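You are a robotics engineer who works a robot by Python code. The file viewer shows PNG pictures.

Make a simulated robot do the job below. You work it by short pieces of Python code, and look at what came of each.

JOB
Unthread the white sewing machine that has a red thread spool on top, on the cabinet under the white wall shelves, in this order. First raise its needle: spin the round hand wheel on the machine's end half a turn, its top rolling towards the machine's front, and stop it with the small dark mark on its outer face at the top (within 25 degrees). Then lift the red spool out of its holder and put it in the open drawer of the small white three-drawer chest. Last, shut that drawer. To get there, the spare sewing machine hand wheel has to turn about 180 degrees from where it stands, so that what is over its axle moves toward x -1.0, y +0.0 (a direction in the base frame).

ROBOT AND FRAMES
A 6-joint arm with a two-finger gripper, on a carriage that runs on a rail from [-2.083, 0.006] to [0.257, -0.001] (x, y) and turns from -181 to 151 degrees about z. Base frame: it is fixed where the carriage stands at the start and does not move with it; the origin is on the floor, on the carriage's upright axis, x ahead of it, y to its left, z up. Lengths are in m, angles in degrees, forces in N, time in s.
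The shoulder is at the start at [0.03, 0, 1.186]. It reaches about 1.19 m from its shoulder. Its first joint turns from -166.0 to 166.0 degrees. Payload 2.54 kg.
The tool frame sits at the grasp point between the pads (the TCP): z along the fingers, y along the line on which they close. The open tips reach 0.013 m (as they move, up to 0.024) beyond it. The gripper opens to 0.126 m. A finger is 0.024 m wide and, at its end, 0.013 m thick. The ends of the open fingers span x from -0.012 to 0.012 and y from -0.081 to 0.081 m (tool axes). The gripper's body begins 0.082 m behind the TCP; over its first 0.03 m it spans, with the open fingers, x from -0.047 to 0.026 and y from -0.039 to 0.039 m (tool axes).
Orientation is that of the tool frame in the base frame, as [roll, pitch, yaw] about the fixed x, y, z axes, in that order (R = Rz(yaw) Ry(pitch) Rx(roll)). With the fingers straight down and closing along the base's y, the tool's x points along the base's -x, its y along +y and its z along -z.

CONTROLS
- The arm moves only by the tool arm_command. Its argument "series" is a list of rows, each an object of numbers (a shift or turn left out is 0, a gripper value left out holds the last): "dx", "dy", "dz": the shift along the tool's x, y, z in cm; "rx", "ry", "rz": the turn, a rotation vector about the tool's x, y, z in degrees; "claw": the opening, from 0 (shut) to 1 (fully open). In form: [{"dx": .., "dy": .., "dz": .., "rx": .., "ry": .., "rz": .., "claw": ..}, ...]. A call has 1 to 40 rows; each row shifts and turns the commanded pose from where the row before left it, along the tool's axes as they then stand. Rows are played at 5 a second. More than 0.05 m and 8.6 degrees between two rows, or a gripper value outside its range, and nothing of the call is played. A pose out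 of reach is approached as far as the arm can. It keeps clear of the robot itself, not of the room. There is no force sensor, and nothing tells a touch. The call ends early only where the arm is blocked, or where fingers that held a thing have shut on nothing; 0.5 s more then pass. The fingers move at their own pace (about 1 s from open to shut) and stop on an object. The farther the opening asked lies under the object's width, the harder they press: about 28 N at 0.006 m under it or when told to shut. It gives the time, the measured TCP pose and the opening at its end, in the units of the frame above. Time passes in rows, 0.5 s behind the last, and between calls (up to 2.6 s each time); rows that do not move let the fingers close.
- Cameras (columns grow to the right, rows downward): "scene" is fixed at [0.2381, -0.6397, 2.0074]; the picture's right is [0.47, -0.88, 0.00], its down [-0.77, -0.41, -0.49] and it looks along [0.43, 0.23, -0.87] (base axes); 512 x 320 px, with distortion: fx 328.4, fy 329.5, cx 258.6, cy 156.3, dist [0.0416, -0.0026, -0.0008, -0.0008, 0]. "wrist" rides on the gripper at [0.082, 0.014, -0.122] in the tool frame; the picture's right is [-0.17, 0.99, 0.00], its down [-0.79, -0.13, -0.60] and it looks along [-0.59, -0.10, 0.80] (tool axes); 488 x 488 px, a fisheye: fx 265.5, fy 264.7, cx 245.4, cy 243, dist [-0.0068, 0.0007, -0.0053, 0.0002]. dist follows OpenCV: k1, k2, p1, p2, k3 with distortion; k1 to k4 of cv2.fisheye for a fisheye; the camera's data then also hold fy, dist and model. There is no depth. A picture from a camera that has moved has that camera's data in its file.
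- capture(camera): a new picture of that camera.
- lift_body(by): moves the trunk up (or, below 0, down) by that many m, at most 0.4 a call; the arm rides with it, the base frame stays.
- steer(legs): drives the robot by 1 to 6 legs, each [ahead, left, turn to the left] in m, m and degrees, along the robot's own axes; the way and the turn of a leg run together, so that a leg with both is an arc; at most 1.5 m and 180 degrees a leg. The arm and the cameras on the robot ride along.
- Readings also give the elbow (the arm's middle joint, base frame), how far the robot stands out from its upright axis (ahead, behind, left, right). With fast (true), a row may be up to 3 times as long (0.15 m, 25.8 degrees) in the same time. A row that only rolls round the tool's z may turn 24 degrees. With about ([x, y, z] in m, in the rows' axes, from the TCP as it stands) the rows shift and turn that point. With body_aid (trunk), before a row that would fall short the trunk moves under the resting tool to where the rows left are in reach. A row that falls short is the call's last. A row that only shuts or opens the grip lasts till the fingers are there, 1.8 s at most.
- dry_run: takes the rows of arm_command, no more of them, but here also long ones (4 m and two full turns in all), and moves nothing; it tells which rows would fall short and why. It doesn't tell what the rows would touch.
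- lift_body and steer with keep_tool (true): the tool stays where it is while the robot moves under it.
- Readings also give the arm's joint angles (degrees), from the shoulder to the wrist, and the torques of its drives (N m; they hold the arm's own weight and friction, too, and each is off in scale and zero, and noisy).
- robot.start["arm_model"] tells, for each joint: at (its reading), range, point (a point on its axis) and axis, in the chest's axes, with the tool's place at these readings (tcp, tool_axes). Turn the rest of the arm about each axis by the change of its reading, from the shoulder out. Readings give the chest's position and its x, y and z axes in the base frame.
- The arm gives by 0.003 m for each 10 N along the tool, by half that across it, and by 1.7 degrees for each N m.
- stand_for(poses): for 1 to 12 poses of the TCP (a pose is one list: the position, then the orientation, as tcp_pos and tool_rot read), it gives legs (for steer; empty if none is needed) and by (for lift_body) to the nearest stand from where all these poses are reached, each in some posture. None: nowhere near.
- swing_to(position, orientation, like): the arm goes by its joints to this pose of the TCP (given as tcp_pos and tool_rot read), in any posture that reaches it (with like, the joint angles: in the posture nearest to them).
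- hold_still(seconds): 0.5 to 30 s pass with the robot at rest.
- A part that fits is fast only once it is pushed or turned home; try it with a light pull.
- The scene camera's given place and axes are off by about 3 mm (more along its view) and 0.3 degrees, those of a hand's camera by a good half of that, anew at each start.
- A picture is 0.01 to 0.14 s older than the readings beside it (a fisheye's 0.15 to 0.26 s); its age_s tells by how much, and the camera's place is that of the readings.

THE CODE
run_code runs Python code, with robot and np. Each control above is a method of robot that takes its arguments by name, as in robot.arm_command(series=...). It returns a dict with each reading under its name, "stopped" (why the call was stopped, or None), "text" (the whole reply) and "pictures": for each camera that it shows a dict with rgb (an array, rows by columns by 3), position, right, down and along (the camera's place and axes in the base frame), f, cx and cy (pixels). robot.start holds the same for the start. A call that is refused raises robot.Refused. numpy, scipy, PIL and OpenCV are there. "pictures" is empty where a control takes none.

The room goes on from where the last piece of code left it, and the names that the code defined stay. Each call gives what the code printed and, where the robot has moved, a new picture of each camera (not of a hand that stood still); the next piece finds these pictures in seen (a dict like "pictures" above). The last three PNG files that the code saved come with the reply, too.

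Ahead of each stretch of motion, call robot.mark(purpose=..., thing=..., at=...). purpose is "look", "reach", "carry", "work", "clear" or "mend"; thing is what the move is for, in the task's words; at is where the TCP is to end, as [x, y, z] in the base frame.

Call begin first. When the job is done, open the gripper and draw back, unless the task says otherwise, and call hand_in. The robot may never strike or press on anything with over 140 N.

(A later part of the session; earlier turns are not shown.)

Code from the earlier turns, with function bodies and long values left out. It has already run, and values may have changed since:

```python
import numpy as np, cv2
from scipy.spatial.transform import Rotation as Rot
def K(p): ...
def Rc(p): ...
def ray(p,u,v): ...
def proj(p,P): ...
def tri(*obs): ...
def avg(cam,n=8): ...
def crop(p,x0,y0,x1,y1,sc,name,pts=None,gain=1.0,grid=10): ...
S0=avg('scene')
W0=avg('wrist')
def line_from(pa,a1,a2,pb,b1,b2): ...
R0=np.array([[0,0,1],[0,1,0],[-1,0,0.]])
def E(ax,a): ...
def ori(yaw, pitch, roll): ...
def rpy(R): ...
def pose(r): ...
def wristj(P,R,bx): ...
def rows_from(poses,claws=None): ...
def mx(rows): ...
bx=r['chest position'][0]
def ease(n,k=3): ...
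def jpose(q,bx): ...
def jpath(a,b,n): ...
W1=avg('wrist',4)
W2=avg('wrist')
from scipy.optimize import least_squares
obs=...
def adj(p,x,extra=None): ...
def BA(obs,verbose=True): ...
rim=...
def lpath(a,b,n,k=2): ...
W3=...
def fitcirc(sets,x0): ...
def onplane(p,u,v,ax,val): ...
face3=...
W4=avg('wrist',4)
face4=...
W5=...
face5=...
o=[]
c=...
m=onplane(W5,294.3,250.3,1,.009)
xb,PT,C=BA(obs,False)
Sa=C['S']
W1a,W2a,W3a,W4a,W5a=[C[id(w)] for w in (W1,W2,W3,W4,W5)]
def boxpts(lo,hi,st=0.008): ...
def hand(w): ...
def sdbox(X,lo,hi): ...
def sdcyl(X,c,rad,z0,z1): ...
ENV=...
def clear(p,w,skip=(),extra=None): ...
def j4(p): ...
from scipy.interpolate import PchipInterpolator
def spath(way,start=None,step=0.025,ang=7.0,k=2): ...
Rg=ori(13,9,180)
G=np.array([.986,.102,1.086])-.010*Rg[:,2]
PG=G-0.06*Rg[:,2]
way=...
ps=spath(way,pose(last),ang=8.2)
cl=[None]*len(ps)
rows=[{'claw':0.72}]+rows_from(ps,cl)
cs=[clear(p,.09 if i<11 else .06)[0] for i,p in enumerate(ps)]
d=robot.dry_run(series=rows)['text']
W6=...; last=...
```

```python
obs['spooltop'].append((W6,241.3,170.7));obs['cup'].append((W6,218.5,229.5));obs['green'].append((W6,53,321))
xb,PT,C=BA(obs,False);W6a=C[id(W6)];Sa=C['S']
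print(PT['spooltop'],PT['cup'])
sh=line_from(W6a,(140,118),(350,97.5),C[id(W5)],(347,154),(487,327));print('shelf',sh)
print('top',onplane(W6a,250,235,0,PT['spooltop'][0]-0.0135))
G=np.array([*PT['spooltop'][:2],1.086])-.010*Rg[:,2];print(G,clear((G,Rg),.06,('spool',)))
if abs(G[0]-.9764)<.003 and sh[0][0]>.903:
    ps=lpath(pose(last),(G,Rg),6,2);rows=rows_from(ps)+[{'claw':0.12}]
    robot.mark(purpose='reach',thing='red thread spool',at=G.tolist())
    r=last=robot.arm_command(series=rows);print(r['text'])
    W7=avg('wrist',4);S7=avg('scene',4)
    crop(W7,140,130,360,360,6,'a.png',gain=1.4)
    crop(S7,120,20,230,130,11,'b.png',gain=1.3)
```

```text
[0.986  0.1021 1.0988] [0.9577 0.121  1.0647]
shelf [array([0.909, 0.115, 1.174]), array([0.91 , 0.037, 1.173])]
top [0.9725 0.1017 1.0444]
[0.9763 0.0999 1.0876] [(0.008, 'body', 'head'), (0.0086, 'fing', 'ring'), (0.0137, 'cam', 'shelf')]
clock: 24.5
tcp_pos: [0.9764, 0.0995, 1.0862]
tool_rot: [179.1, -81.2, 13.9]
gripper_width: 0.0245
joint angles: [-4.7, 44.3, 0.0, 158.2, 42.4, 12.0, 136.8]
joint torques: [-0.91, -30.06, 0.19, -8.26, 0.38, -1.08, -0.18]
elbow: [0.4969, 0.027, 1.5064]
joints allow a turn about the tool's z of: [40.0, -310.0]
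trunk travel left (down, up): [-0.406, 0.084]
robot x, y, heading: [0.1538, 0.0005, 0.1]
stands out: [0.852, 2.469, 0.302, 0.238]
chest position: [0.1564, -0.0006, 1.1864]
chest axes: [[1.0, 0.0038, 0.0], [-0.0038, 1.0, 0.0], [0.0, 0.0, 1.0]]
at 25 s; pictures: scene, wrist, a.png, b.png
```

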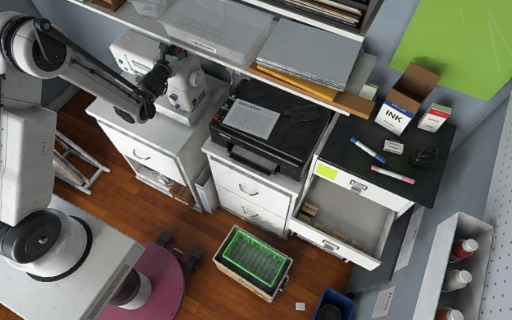

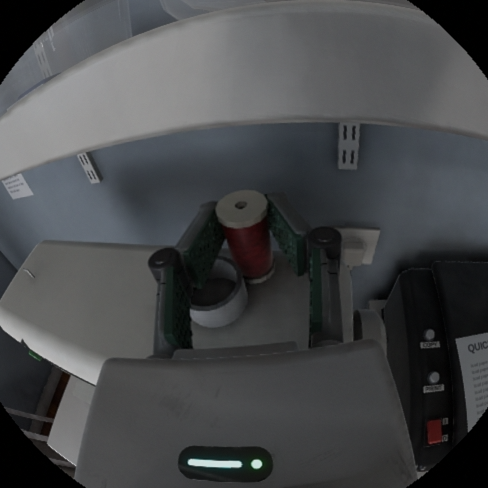

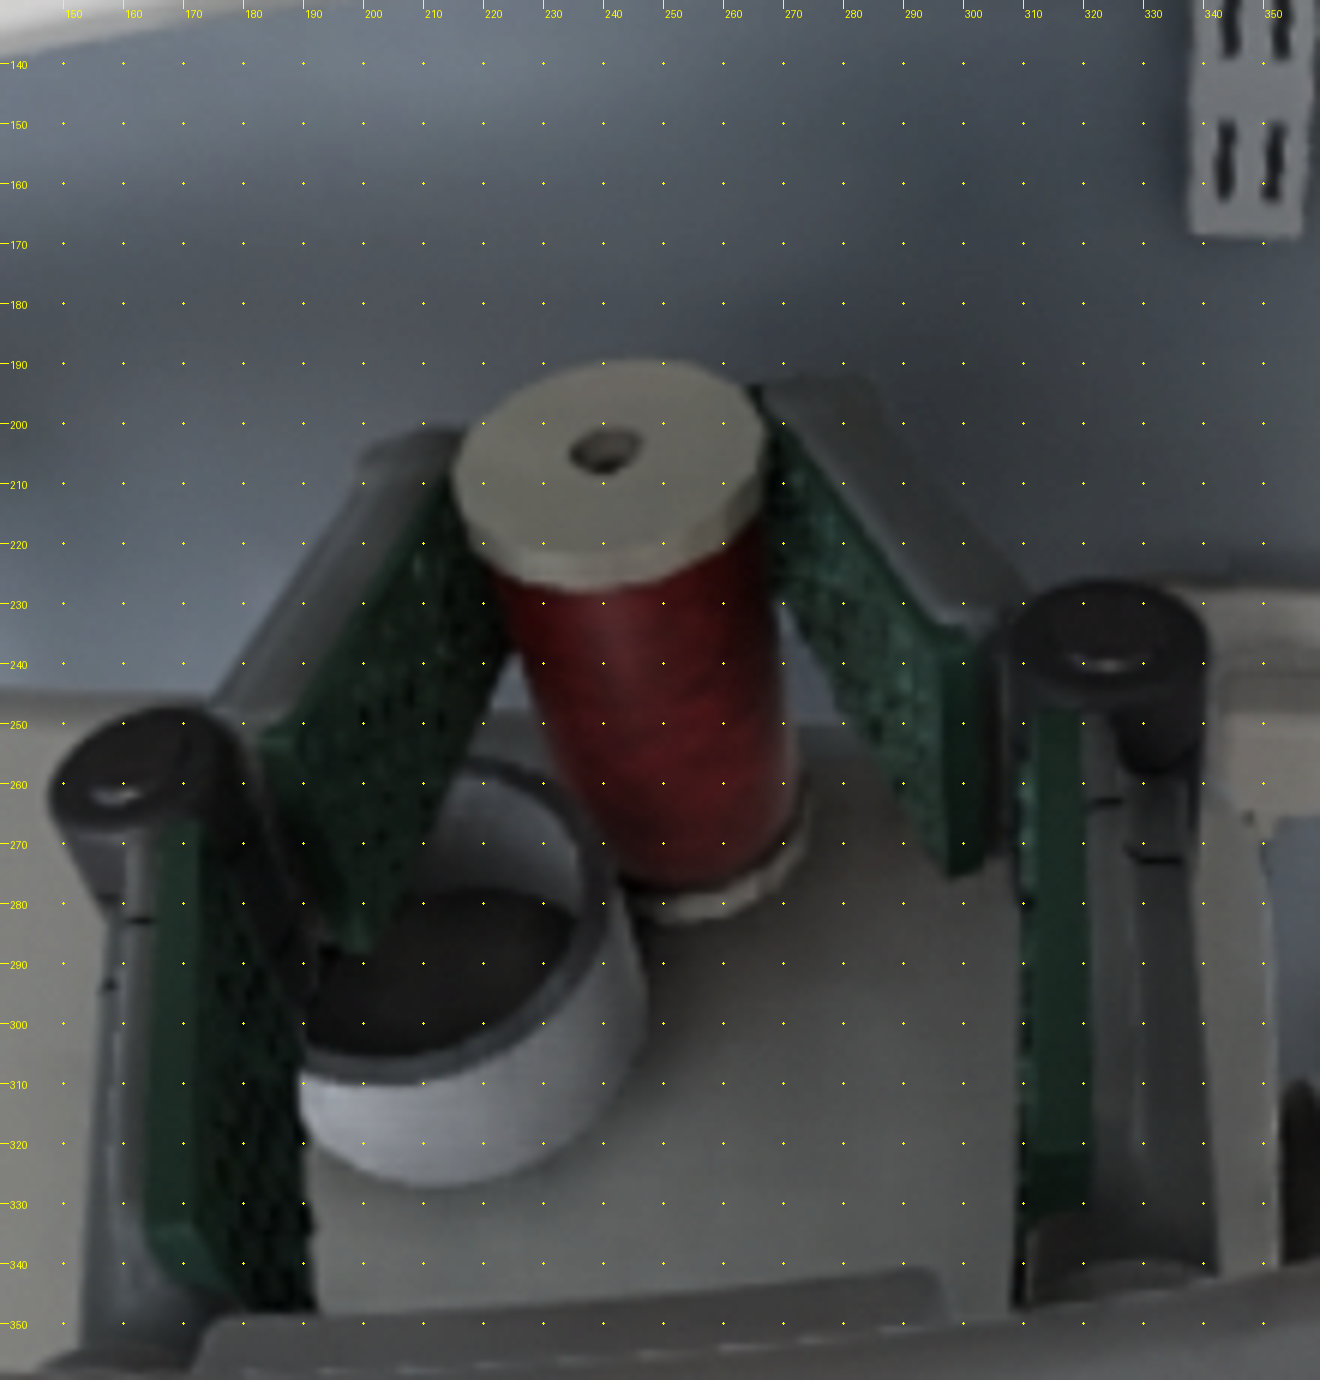

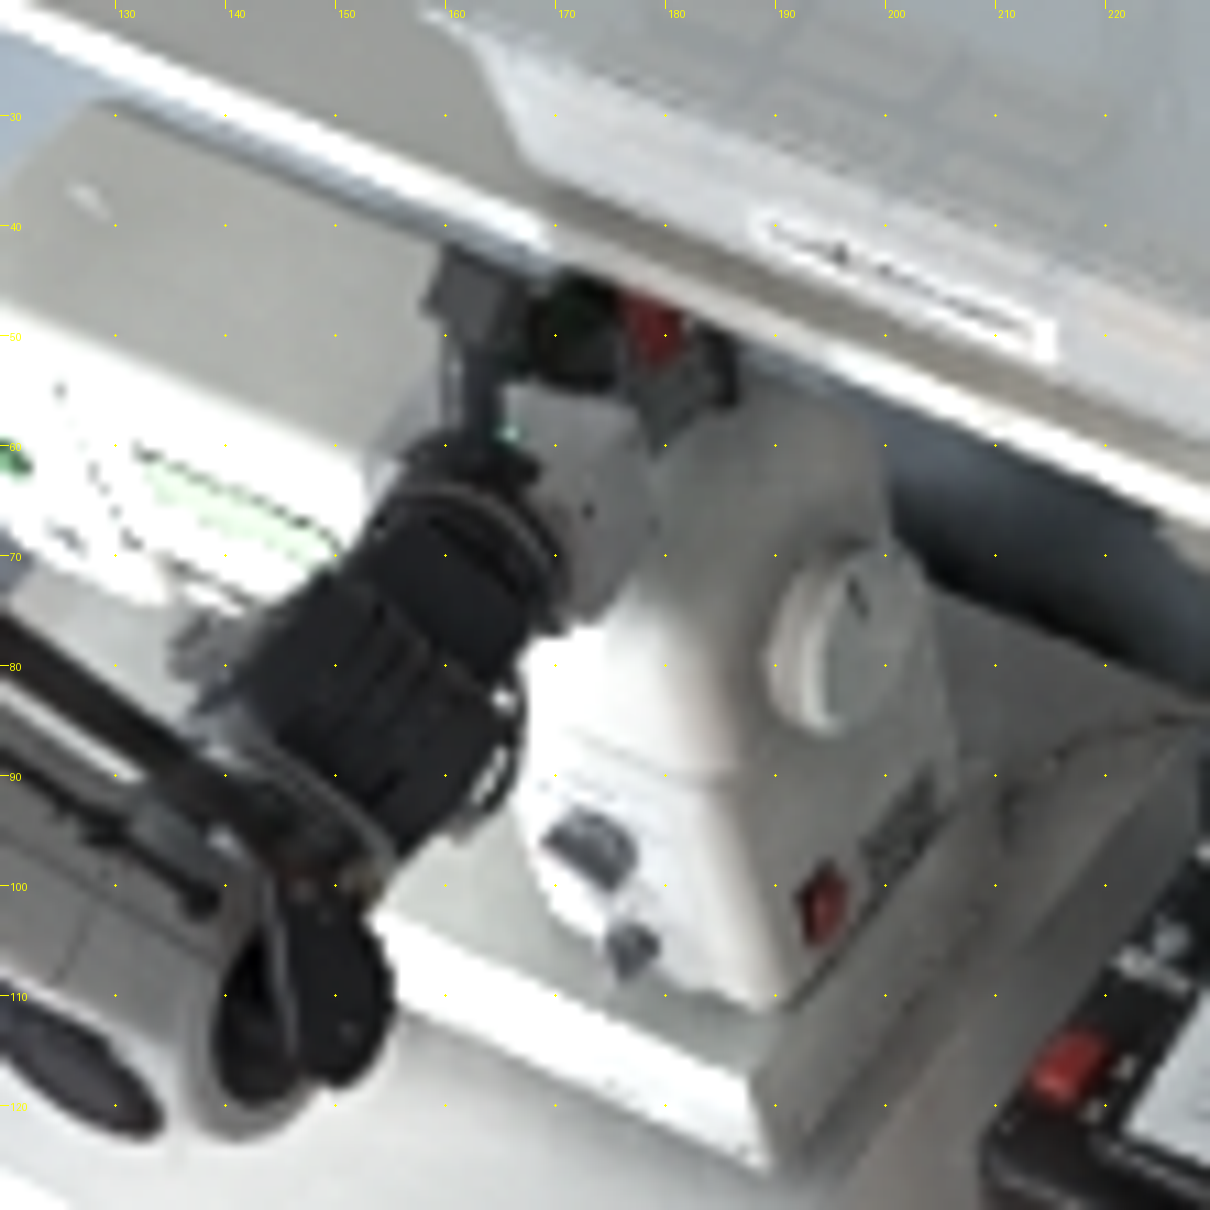

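```python
W1a=C[id(W1)];W0a=C[id(W0)]
print({k:PT[k] for k in ('drTL','drTR','drBL','drBR')})
print('top drawer lower edge',[onplane(Sa,*q,2,0.887) for q in [(312,172.3),(396,212)]])
print(line_from(Sa,(312,172.3),(396,212),W1a,(104,345),(203,345.7)))
print('third drawer',onplane(W1a,194,284.5,2,.678),onplane(W1a,210,283.3,2,.678))
for x in (.85,.87,.89): print(x,[onplane(Sa,*q,0,x) for q in [(314,154),(414,202),(432,208)]])
print('boxes',[onplane(Sa,*q,2,0.81) for q in [(305,201.5),(318,208),(335,229.5),(347,235.5),(353,239.5),(365,246)]])
print('floor corners',[onplane(Sa,*q,2,0.79) for q in [(374,255),(386,208),(302,202),(313,174)]])
print('label',[onplane(Sa,*q,0,0.625) for q in [(323,239.5),(339,247.5),(325,244),(333,249)]])
P,R=pose(last)
sp_top=R.T@(PT['spooltop']-P);sp_bot=R.T@(np.r_[PT['spooltop'][:2],1.0455]-P);print(sp_top,sp_bot)
```

```text
{'drTL': array([ 0.6299, -0.562 ,  0.8861]), 'drTR': array([ 0.6276, -0.8894,  0.8829]), 'drBL': array([ 0.622 , -0.5639,  0.7851]), 'drBR': array([ 0.6234, -0.8881,  0.7814])}
top drawer lower edge [array([ 0.8282, -0.5609,  0.887 ]), array([ 0.8236, -0.8845,  0.887 ])]
[array([ 0.825, -0.561,  0.892]), array([ 0.82 , -0.883,  0.894])]
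third drawer [ 0.8073 -0.6111  0.678 ] [ 0.8093 -0.5596  0.678 ]
0.85 [array([ 0.85  , -0.5447,  0.9795]), array([ 0.85  , -0.9119,  0.9566]), array([ 0.85  , -0.9657,  0.9684])]
0.87 [array([ 0.87  , -0.5416,  0.9459]), array([ 0.87  , -0.9209,  0.9222]), array([ 0.87  , -0.9765,  0.9344])]
0.89 [array([ 0.89  , -0.5385,  0.9122]), array([ 0.89  , -0.9299,  0.8879]), array([ 0.89  , -0.9872,  0.9004])]
boxes [array([ 0.7405, -0.5815,  0.81  ]), array([ 0.7397, -0.636 ,  0.81  ]), array([ 0.6922, -0.7235,  0.81  ]), array([ 0.692 , -0.7702,  0.81  ]), array([ 0.6884, -0.7944,  0.81  ]), array([ 0.6866, -0.8402,  0.81  ])]
floor corners [array([ 0.6786, -0.8823,  0.79  ]), array([ 0.8719, -0.8675,  0.79  ]), array([ 0.7414, -0.571 ,  0.79  ]), array([ 0.874 , -0.5609,  0.79  ])]
label [array([ 0.625 , -0.6968,  0.8464]), array([ 0.625 , -0.7562,  0.8477]), array([ 0.625 , -0.711 ,  0.8113]), array([ 0.625 , -0.7437,  0.8019])]
[ 0.014  -0.0004  0.0079] [-0.0387 -0.0005  0.016 ]
at 25 s; pictures: none, as the robot has not moved
```

```python
def wpose(w):
    P=np.array(w[:3]);j1=0
    for _ in range(40):
        R=E('z',-j1)@E('x',w[3])@E('y',w[4])@R0@E('z',w[5]);c=P-.236*R[:,2]
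        j1=-np.degrees(np.arctan2(c[1],c[0]-bx-.03))
    return P,R
def wof(P,R): return [*P,*wristj(np.array(P),R,bx)[1:4]]
def wpath(way,start,end,step=0.04,ang=8.0,k=2):
    way=np.array(way,float);f=wpose
    def cost(a,b): return np.hypot(np.linalg.norm(a[0]-b[0])/(step(a[0]) if callable(step) else step),np.degrees(Rot.from_matrix(a[1].T@b[1]).magnitude())/ang)
    t=np.r_[0,np.cumsum([cost(f(a),f(b)) for a,b in zip(way[:-1],way[1:])])]
    sp=PchipInterpolator(t,way);tt=np.linspace(0,t[-1],200);D=[f(w) for w in sp(tt)]
    c=np.r_[0,np.cumsum([cost(a,b) for a,b in zip(D[:-1],D[1:])])]
    n=int(np.ceil(c[-1]+k*0.8))
    ps=[f(sp(np.interp(s*c[-1],c,tt))) for s in ease(n,k)];ps[0]=start;ps[-1]=end
    return ps
ENV['chest']=lambda X:sdbox(X,[.82,-.95,0],[1.2,-.54,1.02])
ENV['drfront']=lambda X:sdbox(X,[.62,-.892,.78],[.645,-.56,.888])
ENV['drside']=lambda X:np.minimum(sdbox(X,[.62,-.575,.78],[.83,-.56,.888]),sdbox(X,[.62,-.892,.78],[.83,-.875,.888]))
ENV['boxes']=lambda X:np.minimum(sdbox(X,[.64,-.86,.78],[.695,-.57,.815]),sdbox(X,[.64,-.64,.78],[.742,-.57,.815]))
held=boxpts([-.04,-.014,0.0],[.015,.014,.029])
P,R=pose(last);Rd=ori(0,81.2,0);over=(np.array([0.745,-0.715,0.915]),Rd)
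w0=wof(P,R)
way=[w0,wof(P+[-.001,-.001,.027],R),wof(P+[-.06,-.025,.031],ori(14,12,180)),[.82,-.03,1.115,38,29,112],[.735,-.38,1.075,22,60,25],wof([.738,-.685,.975],ori(0,81.2,4)),wof(*over)]
ps=wpath(way,(P,R),over,step=lambda p:float(np.interp(p[0],[.8,.97],[.05,.014])),ang=9.6)
rows=rows_from(ps);print(mx(rows))
for p in ps: print(p[0].round(3),wristj(*p,bx),j4(p),clear(p,.025,('spool',),held)[:2])
print(robot.dry_run(series=rows[:40])['text'])
```

```text
(36, np.float64(4.107633836209484), np.float64(7.608908347966091))
[0.976 0.1   1.086] [ -4.78  42.69  12.01 136.54   0.57   1.12] 158.0 [(-0.0049, 'held', 'ring'), (-0.0038, 'held', 'head')]
[0.976 0.099 1.092] [ -4.78  42.73  12.01 136.5    0.56   1.13] 158.0 [(-0.0049, 'held', 'ring'), (0.0017, 'held', 'head')]
[0.976 0.099 1.103] [ -4.75  42.83  12.03 136.41   0.56   1.14] 156.9 [(-0.0019, 'held', 'ring'), (0.0127, 'held', 'head')]
[0.973 0.097 1.114] [ -4.58  43.16  12.27 136.07   0.56   1.15] 155.7 [(0.0081, 'held', 'ring'), (0.0174, 'cam', 'shelf')]
[0.959 0.093 1.116] [ -4.08  43.54  13.27 135.76   0.55   1.16] 155.5 [(0.0069, 'held', 'ring'), (0.021, 'body', 'shelf')]
[0.943 0.087 1.117] [ -3.45  43.85  14.52 135.44   0.53   1.16] 157.4 [(0.0072, 'held', 'ring'), (0.0236, 'fing', 'bracket')]
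[0.924 0.079 1.117] [ -2.55  44.08  16.11 134.93   0.51   1.16] 159.4 [(0.0155, 'held', 'ring'), (0.0261, 'held', 'head')]
[0.903 0.066 1.117] [ -1.22  43.9   18.11 133.54   0.49   1.17] 160.0 [(0.0254, 'held', 'head'), (0.0309, 'fing', 'bracket')]
[0.883 0.049 1.117] [  0.52  43.02  20.25 130.31   0.47   1.18] 160.4 [(0.0239, 'held', 'head'), (0.0386, 'fing', 'bracket')]
[0.863 0.03  1.117] [  2.54  41.78  22.49 126.     0.46   1.18] 161.3 [(0.0222, 'held', 'head'), (0.0476, 'fing', 'head')]
[0.845 0.009 1.116] [  4.86  40.34  24.88 120.95   0.44   1.19] 161.5 [(0.031, 'held', 'head'), (0.0469, 'fing', 'head')]
[ 0.828 -0.015  1.115] [  7.48  38.83  27.46 115.33   0.43   1.2 ] 160.6 [(0.0575, 'fing', 'head'), (0.0594, 'held', 'head')]
[ 0.814 -0.042  1.115] [ 10.42  37.36  30.26 109.22   0.42   1.21] 159.6 [(0.0749, 'fing', 'shelf'), (0.0784, 'held', 'shelf')]
[ 0.802 -0.07   1.113] [ 13.5   35.97  33.04 102.6    0.42   1.22] 157.8 [(0.0848, 'fing', 'shelf'), (0.0893, 'held', 'shelf')]
[ 0.791 -0.099  1.111] [16.61 34.61 35.75 95.63  0.42  1.22] 157.8 [(0.0946, 'fing', 'shelf'), (0.1003, 'held', 'shelf')]
[ 0.781 -0.128  1.108] [19.71 33.28 38.39 88.46  0.42  1.23] 155.9 [(0.1042, 'fing', 'shelf'), (0.111, 'held', 'shelf')]
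[ 0.772 -0.157  1.105] [22.77 31.97 41.   81.14  0.42  1.24] 154.0 [(0.1134, 'fing', 'shelf'), (0.1216, 'held', 'shelf')]
[ 0.764 -0.187  1.102] [25.75 30.66 43.58 73.7   0.43  1.24] 153.4 [(0.1224, 'fing', 'shelf'), (0.1318, 'held', 'shelf')]
[ 0.756 -0.216  1.099] [28.64 29.36 46.15 66.17  0.44  1.25] 151.0 [(0.1312, 'fing', 'shelf'), (0.1419, 'held', 'shelf')]
[ 0.75  -0.246  1.095] [31.38 28.04 48.71 58.58  0.45  1.25] 150.4 [(0.1398, 'fing', 'shelf'), (0.1517, 'held', 'shelf')]
[ 0.744 -0.276  1.091] [33.97 26.71 51.26 50.95  0.47  1.26] 147.5 [(0.1482, 'fing', 'shelf'), (0.1611, 'held', 'shelf')]
[ 0.74  -0.307  1.087] [36.37 25.37 53.81 43.32  0.49  1.26] 146.3 [(0.1553, 'fing', 'shelf'), (0.1674, 'held', 'shelf')]
[ 0.737 -0.337  1.082] [38.57 24.   56.36 35.71  0.51  1.26] 145.0 [(0.1602, 'fing', 'shelf'), (0.1694, 'held', 'shelf')]
[ 0.735 -0.367  1.077] [40.52 22.6  58.92 28.17  0.53  1.26] 143.7 [(0.1509, 'held', 'chest'), (0.1609, 'fing', 'shelf')]
[ 0.735 -0.397  1.072] [42.23 21.15 61.5  20.72  0.56  1.27] 140.3 [(0.124, 'held', 'chest'), (0.15, 'fing', 'chest')]
[ 0.735 -0.426  1.067] [43.71 19.56 64.21 13.34  0.59  1.27] 138.3 [(0.0998, 'held', 'chest'), (0.1252, 'fing', 'chest')]
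[ 0.735 -0.455  1.062] [45.01 17.9  67.    5.99  0.62  1.27] 136.1 [(0.0782, 'held', 'chest'), (0.1034, 'fing', 'chest')]
[ 0.735 -0.483  1.056] [46.18 16.19 69.81 -1.34  0.65  1.27] 133.8 [(0.0593, 'held', 'chest'), (0.0836, 'fing', 'chest')]
[ 0.735 -0.511  1.05 ] [47.25 14.48 72.6  -8.65  0.68  1.27] 131.3 [(0.0436, 'held', 'chest'), (0.0669, 'fing', 'chest')]
[ 0.736 -0.54   1.043] [ 48.24  12.78  75.34 -15.96   0.71   1.27] 128.7 [(0.0374, 'held', 'chest'), (0.055, 'fing', 'chest')]
[ 0.736 -0.568  1.034] [ 49.19  11.14  77.98 -23.26   0.74   1.26] 127.0 [(0.0358, 'held', 'chest'), (0.0546, 'fing', 'chest')]
[ 0.736 -0.598  1.023] [ 50.13   9.62  80.44 -30.52   0.77   1.25] 124.9 [(0.0358, 'held', 'chest'), (0.0575, 'fing', 'chest')]
[ 0.737 -0.629  1.01 ] [ 51.1    8.29  82.59 -37.69   0.8    1.24] 122.5 [(0.0363, 'held', 'chest'), (0.0605, 'fing', 'chest')]
[ 0.737 -0.66   0.992] [ 52.14   7.33  84.19 -44.62   0.84   1.23] 118.5 [(0.037, 'held', 'chest'), (0.0632, 'fing', 'chest')]
[ 0.739 -0.692  0.966] [ 53.26   7.05  84.75 -50.6    0.86   1.2 ] 118.1 [(0.0367, 'held', 'chest'), (0.0573, 'body', 'chest')]
[ 0.743 -0.708  0.933] [ 53.66   7.08  84.81 -53.1    0.88   1.17] 117.2 [(0.033, 'held', 'chest'), (0.0426, 'body', 'chest')]
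[ 0.745 -0.715  0.915] [ 53.83   7.12  84.82 -54.15   0.89   1.15] 116.8 [(0.031, 'held', 'chest'), (0.0411, 'body', 'chest')]
every row is in reach
at 25 s; pictures: scene, wrist
```

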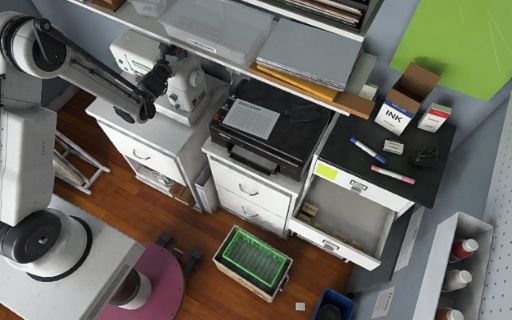

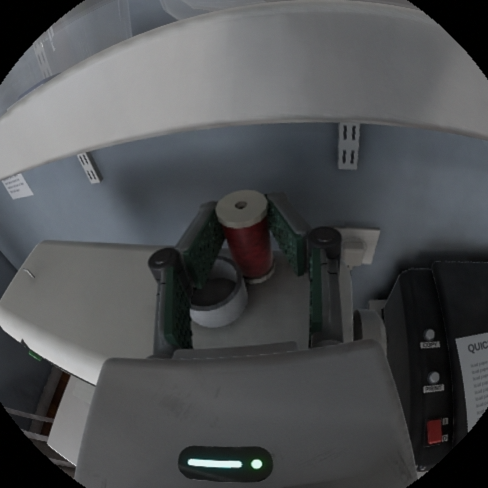

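```python
robot.mark(purpose='carry',thing='red thread spool',at=[0.745,-0.715,0.82])
P,R=pose(last)
r=last=robot.arm_command(series=rows_from(lpath((P,R),(P+[0,-.002,.031],R),3,1)));print(r['text'])
W8=avg('wrist',4)
crop(W8,140,130,360,360,6,'a.png',gain=1.6,pts=proj(W8,[[.986,.102,1.045],[.986,.102,1.06]]))
```

```text
clock: 25.6
tcp_pos: [0.9769, 0.0978, 1.1177]
tool_rot: [178.8, -81.2, 14.4]
gripper_width: 0.0245
joint angles: [-4.4, 40.3, 0.0, 154.7, 43.1, 12.2, 136.1]
joint torques: [-0.83, -29.55, 0.09, -9.4, 0.25, -1.16, -0.13]
elbow: [0.4739, 0.0246, 1.5257]
joints allow a turn about the tool's z of: [40.0, -310.0]
trunk travel left (down, up): [-0.406, 0.084]
robot x, y, heading: [0.1537, 0.0005, 0.1]
stands out: [0.852, 2.469, 0.302, 0.238]
chest position: [0.1563, -0.0006, 1.1864]
chest axes: [[1.0, 0.0038, 0.0], [-0.0038, 1.0, 0.0001], [0.0, -0.0001, 1.0]]
at 26 s; pictures: scene, wrist, a.png
```

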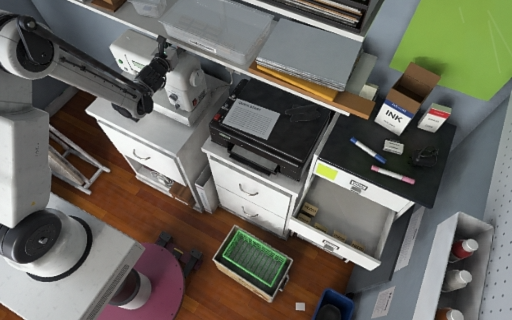

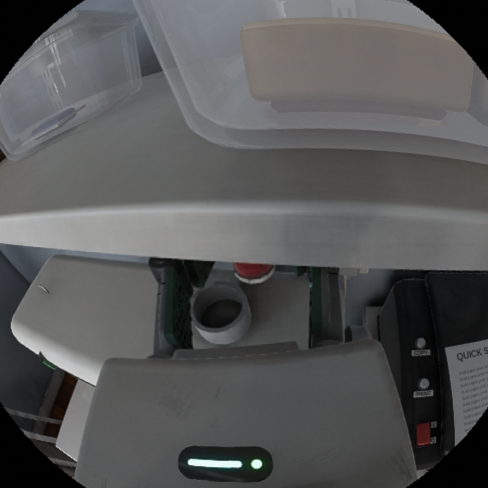

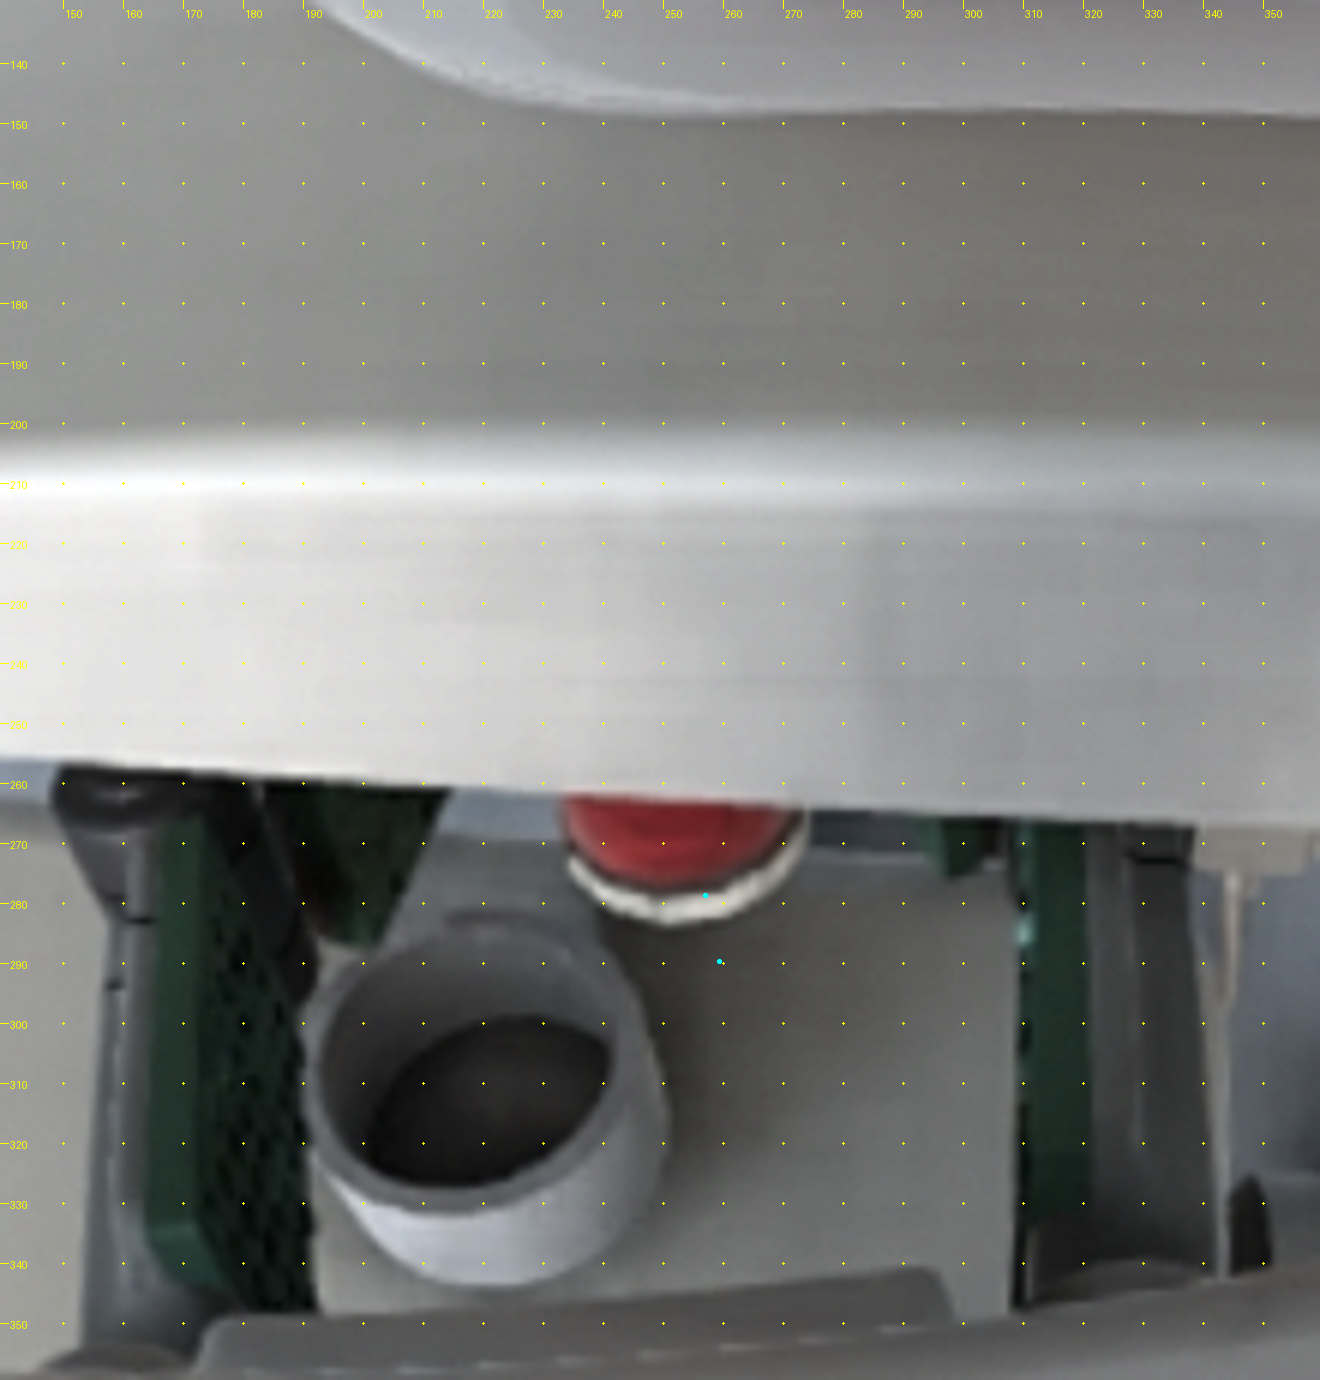

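```python
P,R=pose(last);over=(np.array([0.74,-0.715,0.915]),Rd)
way=[wof(P,R),wof(P+[-.06,-.023,.001],ori(14,12,180)),[.82,-.03,1.116,38,29,112],[.732,-.38,1.08,22,60,25],wof([.733,-.685,.98],ori(0,81.2,4)),wof(*over)]
ps=wpath(way,(P,R),over,step=lambda p:float(np.interp(p[0],[.8,.97],[.05,.018])),ang=10.2)
rows=rows_from(ps);print(mx(rows))
cs=[clear(p,.025,('spool',),held)[0] for p in ps];print(cs,max(j4(p) for p in ps))
d=robot.dry_run(series=rows)['text'];print(d)
if 'every row' in d and min(c[0] for c in cs)>0.005:
    robot.mark(purpose='carry',thing='red thread spool',at=[0.745,-0.715,0.82])
    r=last=robot.arm_command(series=rows);print(r['text'])
    W9=avg('wrist',6);S9=avg('scene',4)
    crop(W9,0,0,488,488,3,'a.png',grid=20,gain=1.3)
    crop(S9,240,120,440,300,6,'b.png',gain=1.2)
```

```text
(32, np.float64(4.28539392843366), np.float64(8.037109101390897))
[(0.0117, 'held', 'ring'), (0.0105, 'held', 'ring'), (0.0089, 'held', 'ring'), (0.0096, 'held', 'ring'), (0.0274, 'held', 'head'), (0.0259, 'held', 'head'), (0.0239, 'held', 'head'), (0.0284, 'held', 'head'), (0.0563, 'fing', 'head'), (0.0738, 'fing', 'shelf'), (0.0846, 'fing', 'shelf'), (0.0952, 'fing', 'shelf'), (0.1054, 'fing', 'shelf'), (0.1153, 'fing', 'shelf'), (0.1249, 'fing', 'shelf'), (0.1341, 'fing', 'shelf'), (0.1431, 'fing', 'shelf'), (0.1518, 'fing', 'shelf'), (0.1578, 'fing', 'shelf'), (0.162, 'fing', 'shelf'), (0.1388, 'held', 'chest'), (0.1125, 'held', 'chest'), (0.0892, 'held', 'chest'), (0.0689, 'held', 'chest'), (0.0516, 'held', 'chest'), (0.0432, 'held', 'chest'), (0.0397, 'held', 'chest'), (0.0396, 'held', 'chest'), (0.0404, 'held', 'chest'), (0.0416, 'held', 'chest'), (0.0416, 'held', 'chest'), (0.038, 'held', 'chest'), (0.036, 'held', 'chest')] 161.5
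every row is in reach
clock: 32.4
tcp_pos: [0.7381, -0.7135, 0.9138]
tool_rot: [179.6, 8.6, 179.9]
gripper_width: 0.0245
joint angles: [54.3, 69.4, 0.0, 118.4, 7.2, 85.3, -54.3]
joint torques: [-0.56, -43.26, 0.09, -14.36, 0.2, -0.23, -0.2]
elbow: [0.4313, -0.3408, 1.3438]
joints allow a turn about the tool's z of: [220.0, -110.0]
trunk travel left (down, up): [-0.406, 0.084]
robot x, y, heading: [0.1538, 0.0005, 0.1]
stands out: [0.612, 2.469, 0.302, 0.769]
chest position: [0.1564, -0.0006, 1.1864]
chest axes: [[1.0, 0.0038, 0.0], [-0.0038, 1.0, 0.0], [0.0, 0.0, 1.0]]
at 32 s; pictures: scene, wrist, a.png, b.png
```

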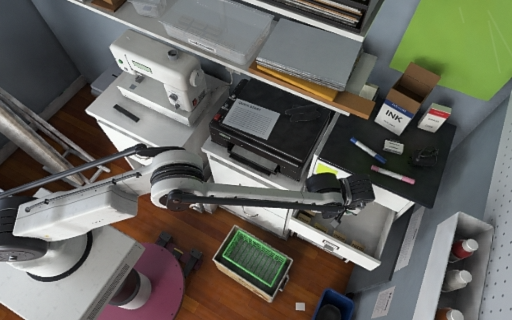

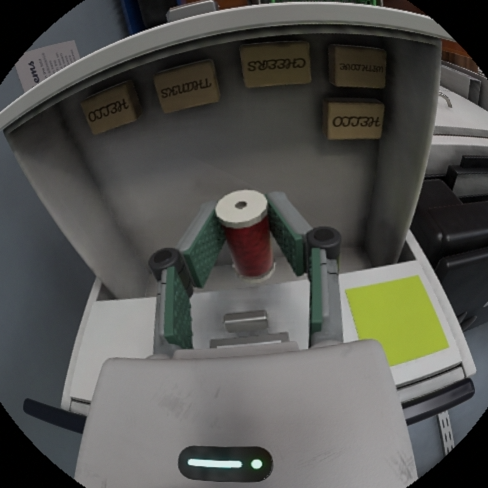

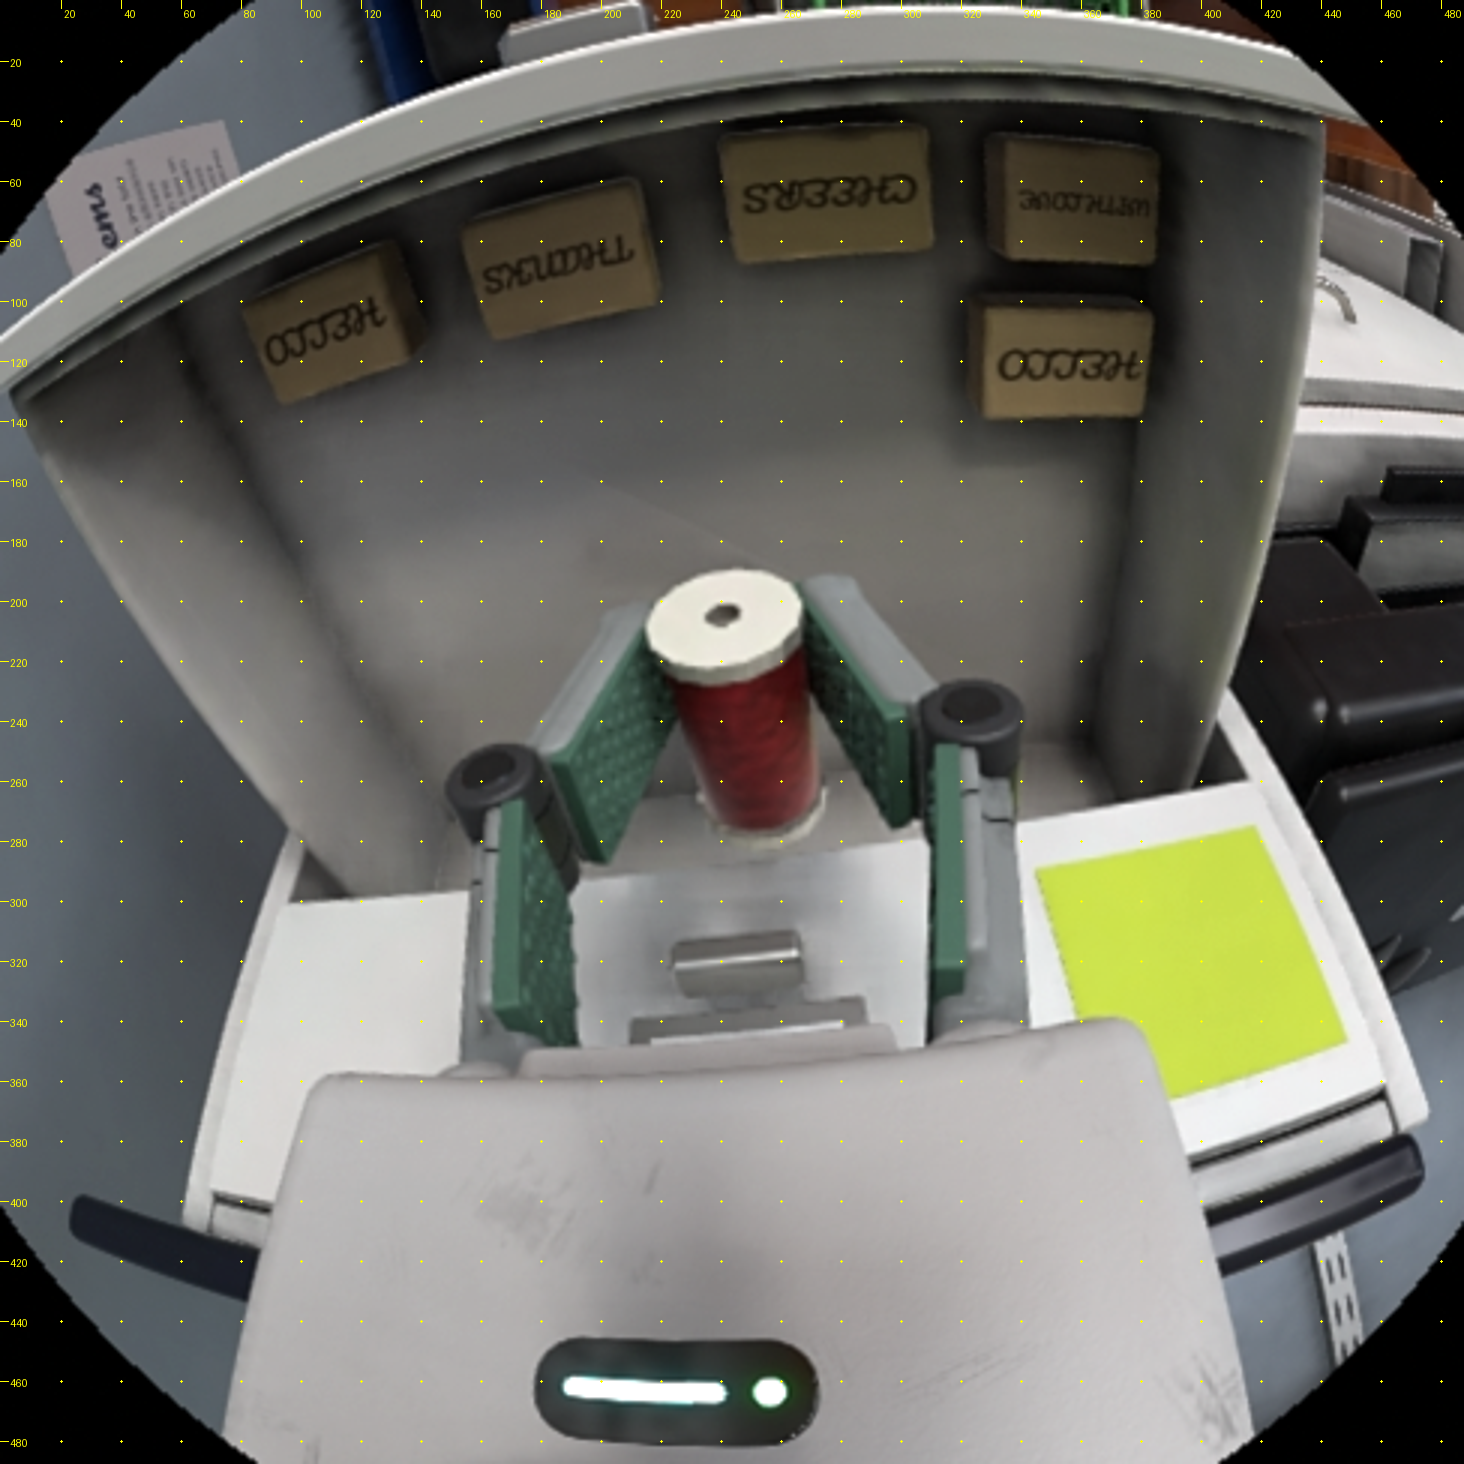

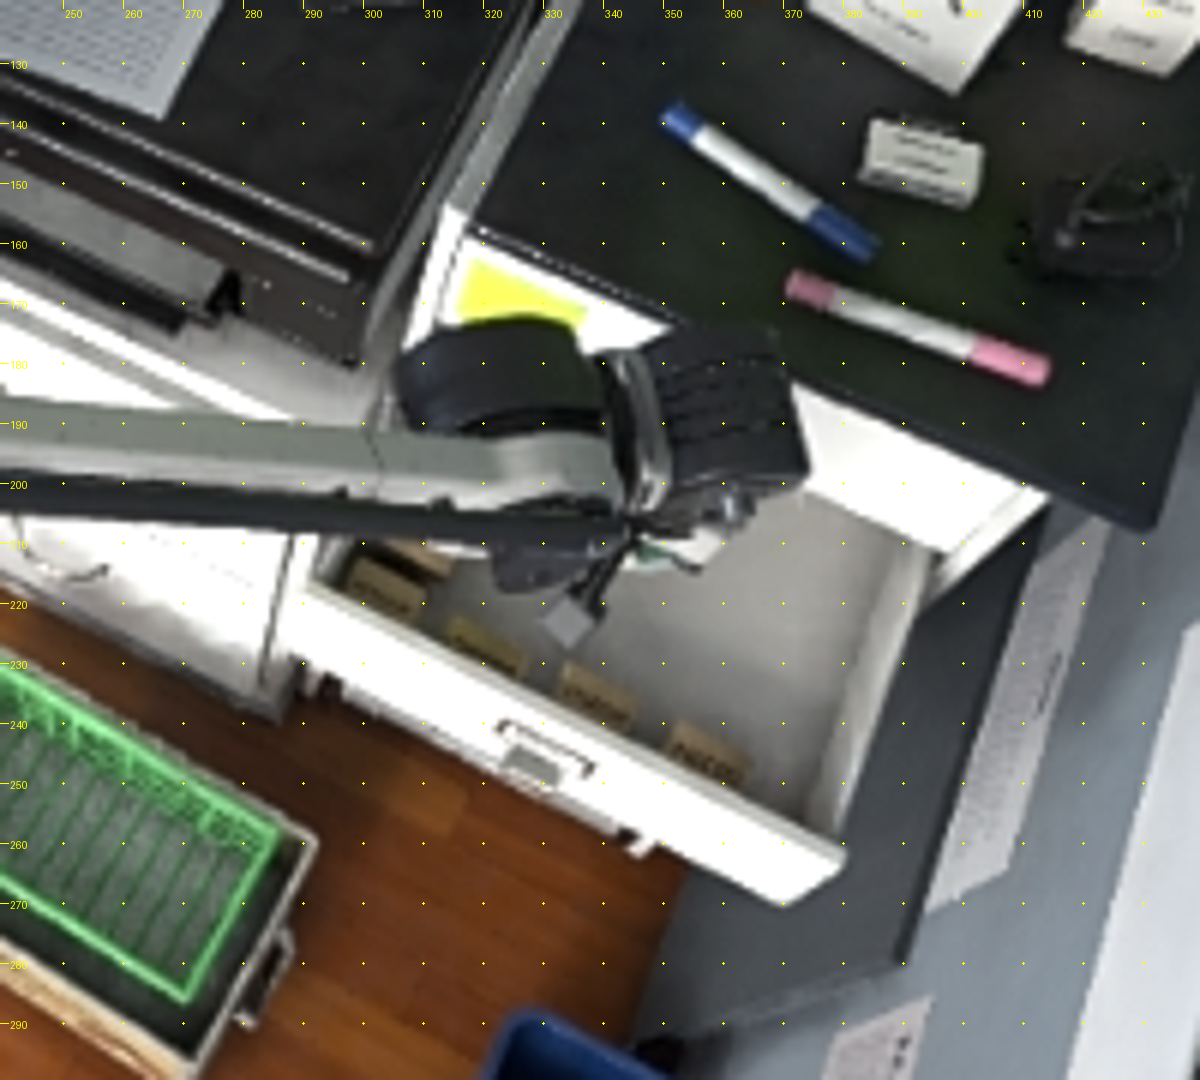

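```python
crop(W9,310,30,450,170,9,'a.png',gain=2.2)
obs.update({'st1':[(S0,305,201.5),(W9,381,137.5)],'st2':[(S0,318,208),(W9,327.3,138.7)],'st3':[(S0,314.5,216),(W9,327.7,102)],
'th1':[(S0,335,229.5),(W9,219,99)],'th2':[(S0,347,235.5),(W9,164,112.5)],'he':[(S0,365,246),(W9,93,134.5)],
'note1':[(S0,315,172),(W9,418,274.5)],'note2':[(S0,333.3,179.5),(W9,344.5,289.5)],'note3':[(S0,318.3,162.3),(W9,448.5,346.5)],
'tdR':[(S0,396,212),(W9,96,300.5)],'tdL':[(S0,312,172.3),(W9,416,259.3)],'knob':[(S0,355.7,188.3),(W9,245,320)],'board':[(S0,432,208),(W9,22.5,408)]})
xb,PT,C=BA(obs,False);W9a=C[id(W9)];Sa=C['S']
for k in ('st1','st2','st3','th1','th2','he','note1','note2','note3','tdR','tdL','knob','board','drTL','drTR','drBL','drBR'): print(k,PT[k])
print('front top outer',[onplane(W9a,*q,2,PT['drTL'][2]) for q in [(0,112),(100,47),(200,13),(300,1.5),(420,14)]])
print('front top inner',[onplane(W9a,*q,2,PT['drTL'][2]) for q in [(100,68),(200,34),(300,21),(420,34)]])
print('handle',[onplane(W9a,*q,2,.815) for q in [(166,15),(215,1)]])
```

```text
st1 [ 0.7413 -0.5806  0.8064]
st2 [ 0.7394 -0.635   0.8058]
st3 [ 0.7022 -0.636   0.8129]
th1 [ 0.6848 -0.7199  0.827 ]
th2 [ 0.6893 -0.7677  0.8099]
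he [ 0.6881 -0.8399  0.8077]
note1 [ 0.8243 -0.5714  0.9063]
note2 [ 0.8286 -0.6427  0.904 ]
note3 [ 0.8262 -0.5705  0.9781]
tdR [ 0.8231 -0.8821  0.8901]
tdL [ 0.8298 -0.5612  0.8856]
knob [ 0.8238 -0.7275  0.9219]
board [ 0.819  -0.9476  1.0215]
drTL [ 0.6293 -0.5616  0.8865]
drTR [ 0.6271 -0.8883  0.8833]
drBL [ 0.6215 -0.5634  0.7858]
drBR [ 0.6228 -0.887   0.7821]
front top outer [array([ 0.6254, -0.8516,  0.8865]), array([ 0.6242, -0.7652,  0.8865]), array([ 0.6245, -0.7135,  0.8865]), array([ 0.6251, -0.6678,  0.8865]), array([ 0.625 , -0.6009,  0.8865])]
front top inner [array([ 0.6353, -0.7689,  0.8865]), array([ 0.6353, -0.7157,  0.8865]), array([ 0.6356, -0.6691,  0.8865]), array([ 0.6376, -0.6016,  0.8865])]
handle [array([ 0.611 , -0.7441,  0.815 ]), array([ 0.6096, -0.7087,  0.815 ])]
at 32 s; pictures: a.png
```

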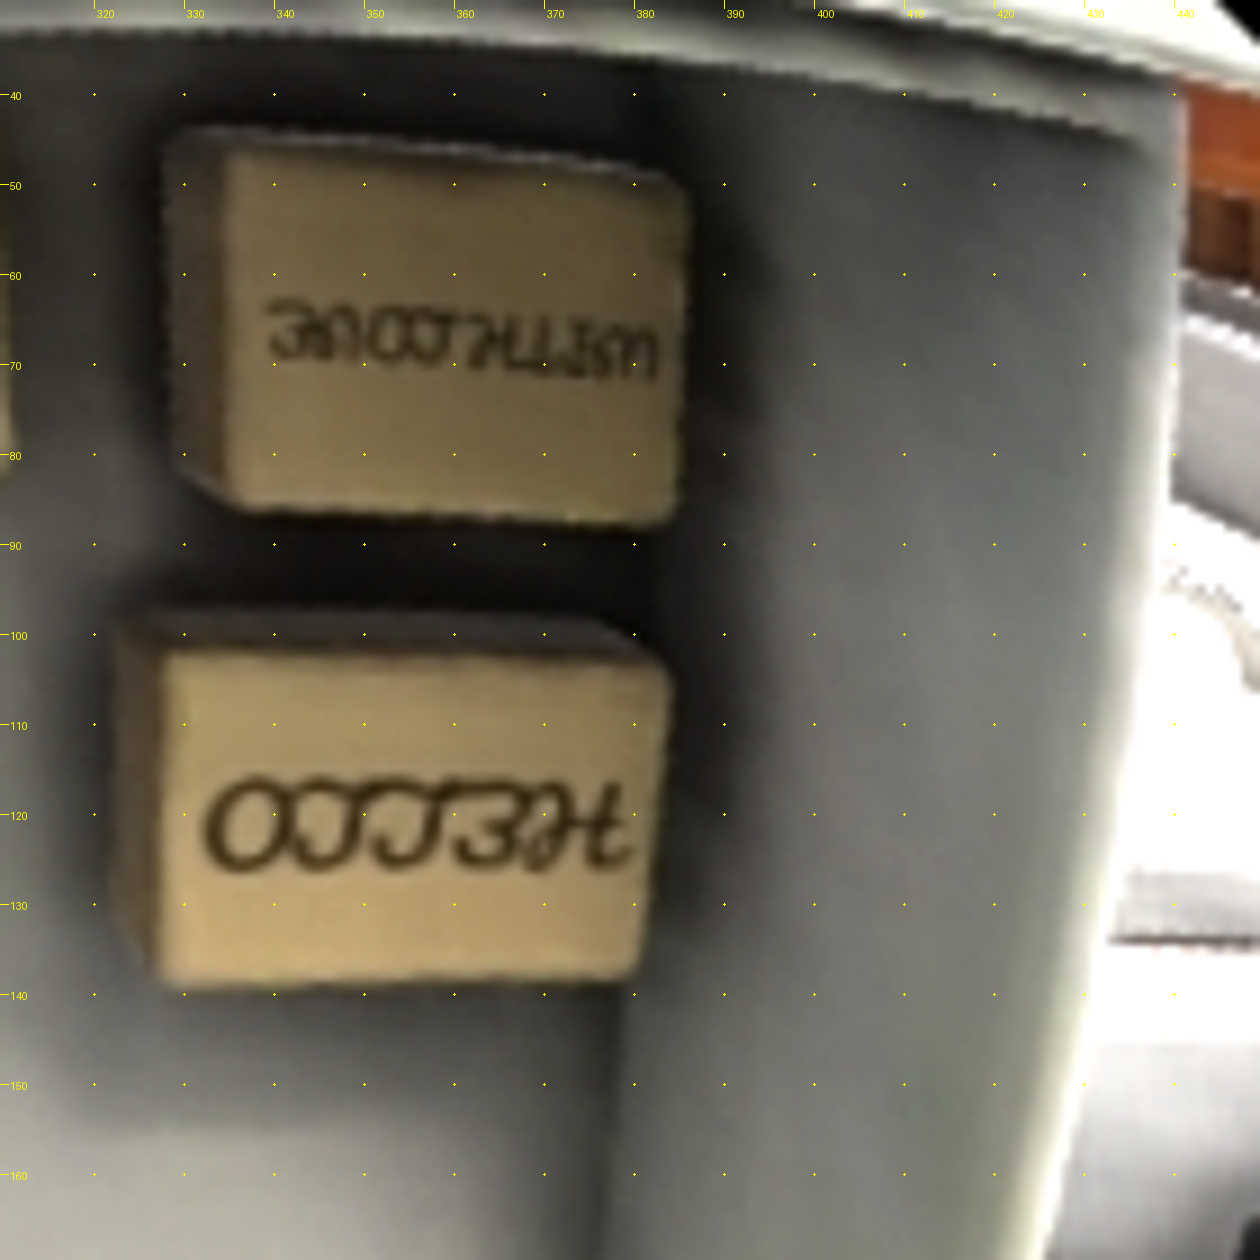

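```python
t=onplane(W9a,327.7,102,2,.81);print('stamp foot',onplane(W9a,322,97.5,1,t[1]),t)
for zt in (.878,.886):
    a=onplane(W9a,425,180,2,zt);b=onplane(W9a,42,190,2,zt);print(a,b,onplane(W9a,378.3,150,1,a[1]),onplane(W9a,98,190,1,b[1]))
low=(np.array([0.742,-0.715,0.826]),Rd)
print(clear(low,.05,('spool',),held))
rows=rows_from(lpath(pose(last),low,6,2));d=robot.dry_run(series=rows)['text'];print(d)
if 'every row' in d:
    r=last=robot.arm_command(series=rows);print(r['text'])
    W10=avg('wrist',6)
    crop(W10,0,0,488,488,3,'a.png',grid=20,gain=1.4)
```

```text
stamp foot [ 0.7034 -0.6351  0.7935] [ 0.703  -0.6351  0.81  ]
[ 0.7433 -0.5759  0.878 ] [ 0.6959 -0.8599  0.878 ] [ 0.7609 -0.5759  0.7949] [ 0.7433 -0.8599  0.8134]
[ 0.7375 -0.5828  0.886 ] [ 0.6927 -0.851   0.886 ] [ 0.7541 -0.5828  0.8075] [ 0.7374 -0.851   0.8251]
[(0.0297, 'cam', 'drfront'), (0.0333, 'held', 'boxes'), (0.034, 'fing', 'boxes')]
every row is in reach
clock: 34.0
tcp_pos: [0.7421, -0.7157, 0.8236]
tool_rot: [-179.9, 8.9, 179.9]
gripper_width: 0.0245
joint angles: [54.2, 77.7, 0.0, 122.7, 7.2, 84.7, -54.2]
joint torques: [-1.15, -43.61, 0.18, -13.66, 0.2, -0.16, -0.16]
elbow: [0.4409, -0.3519, 1.2826]
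joints allow a turn about the tool's z of: [220.0, -110.0]
trunk travel left (down, up): [-0.406, 0.084]
robot x, y, heading: [0.1538, 0.0005, 0.1]
stands out: [0.616, 2.469, 0.302, 0.77]
chest position: [0.1564, -0.0006, 1.1864]
chest axes: [[1.0, 0.0038, 0.0], [-0.0038, 1.0, 0.0], [0.0, 0.0, 1.0]]
at 34 s; pictures: scene, wrist, a.png
```

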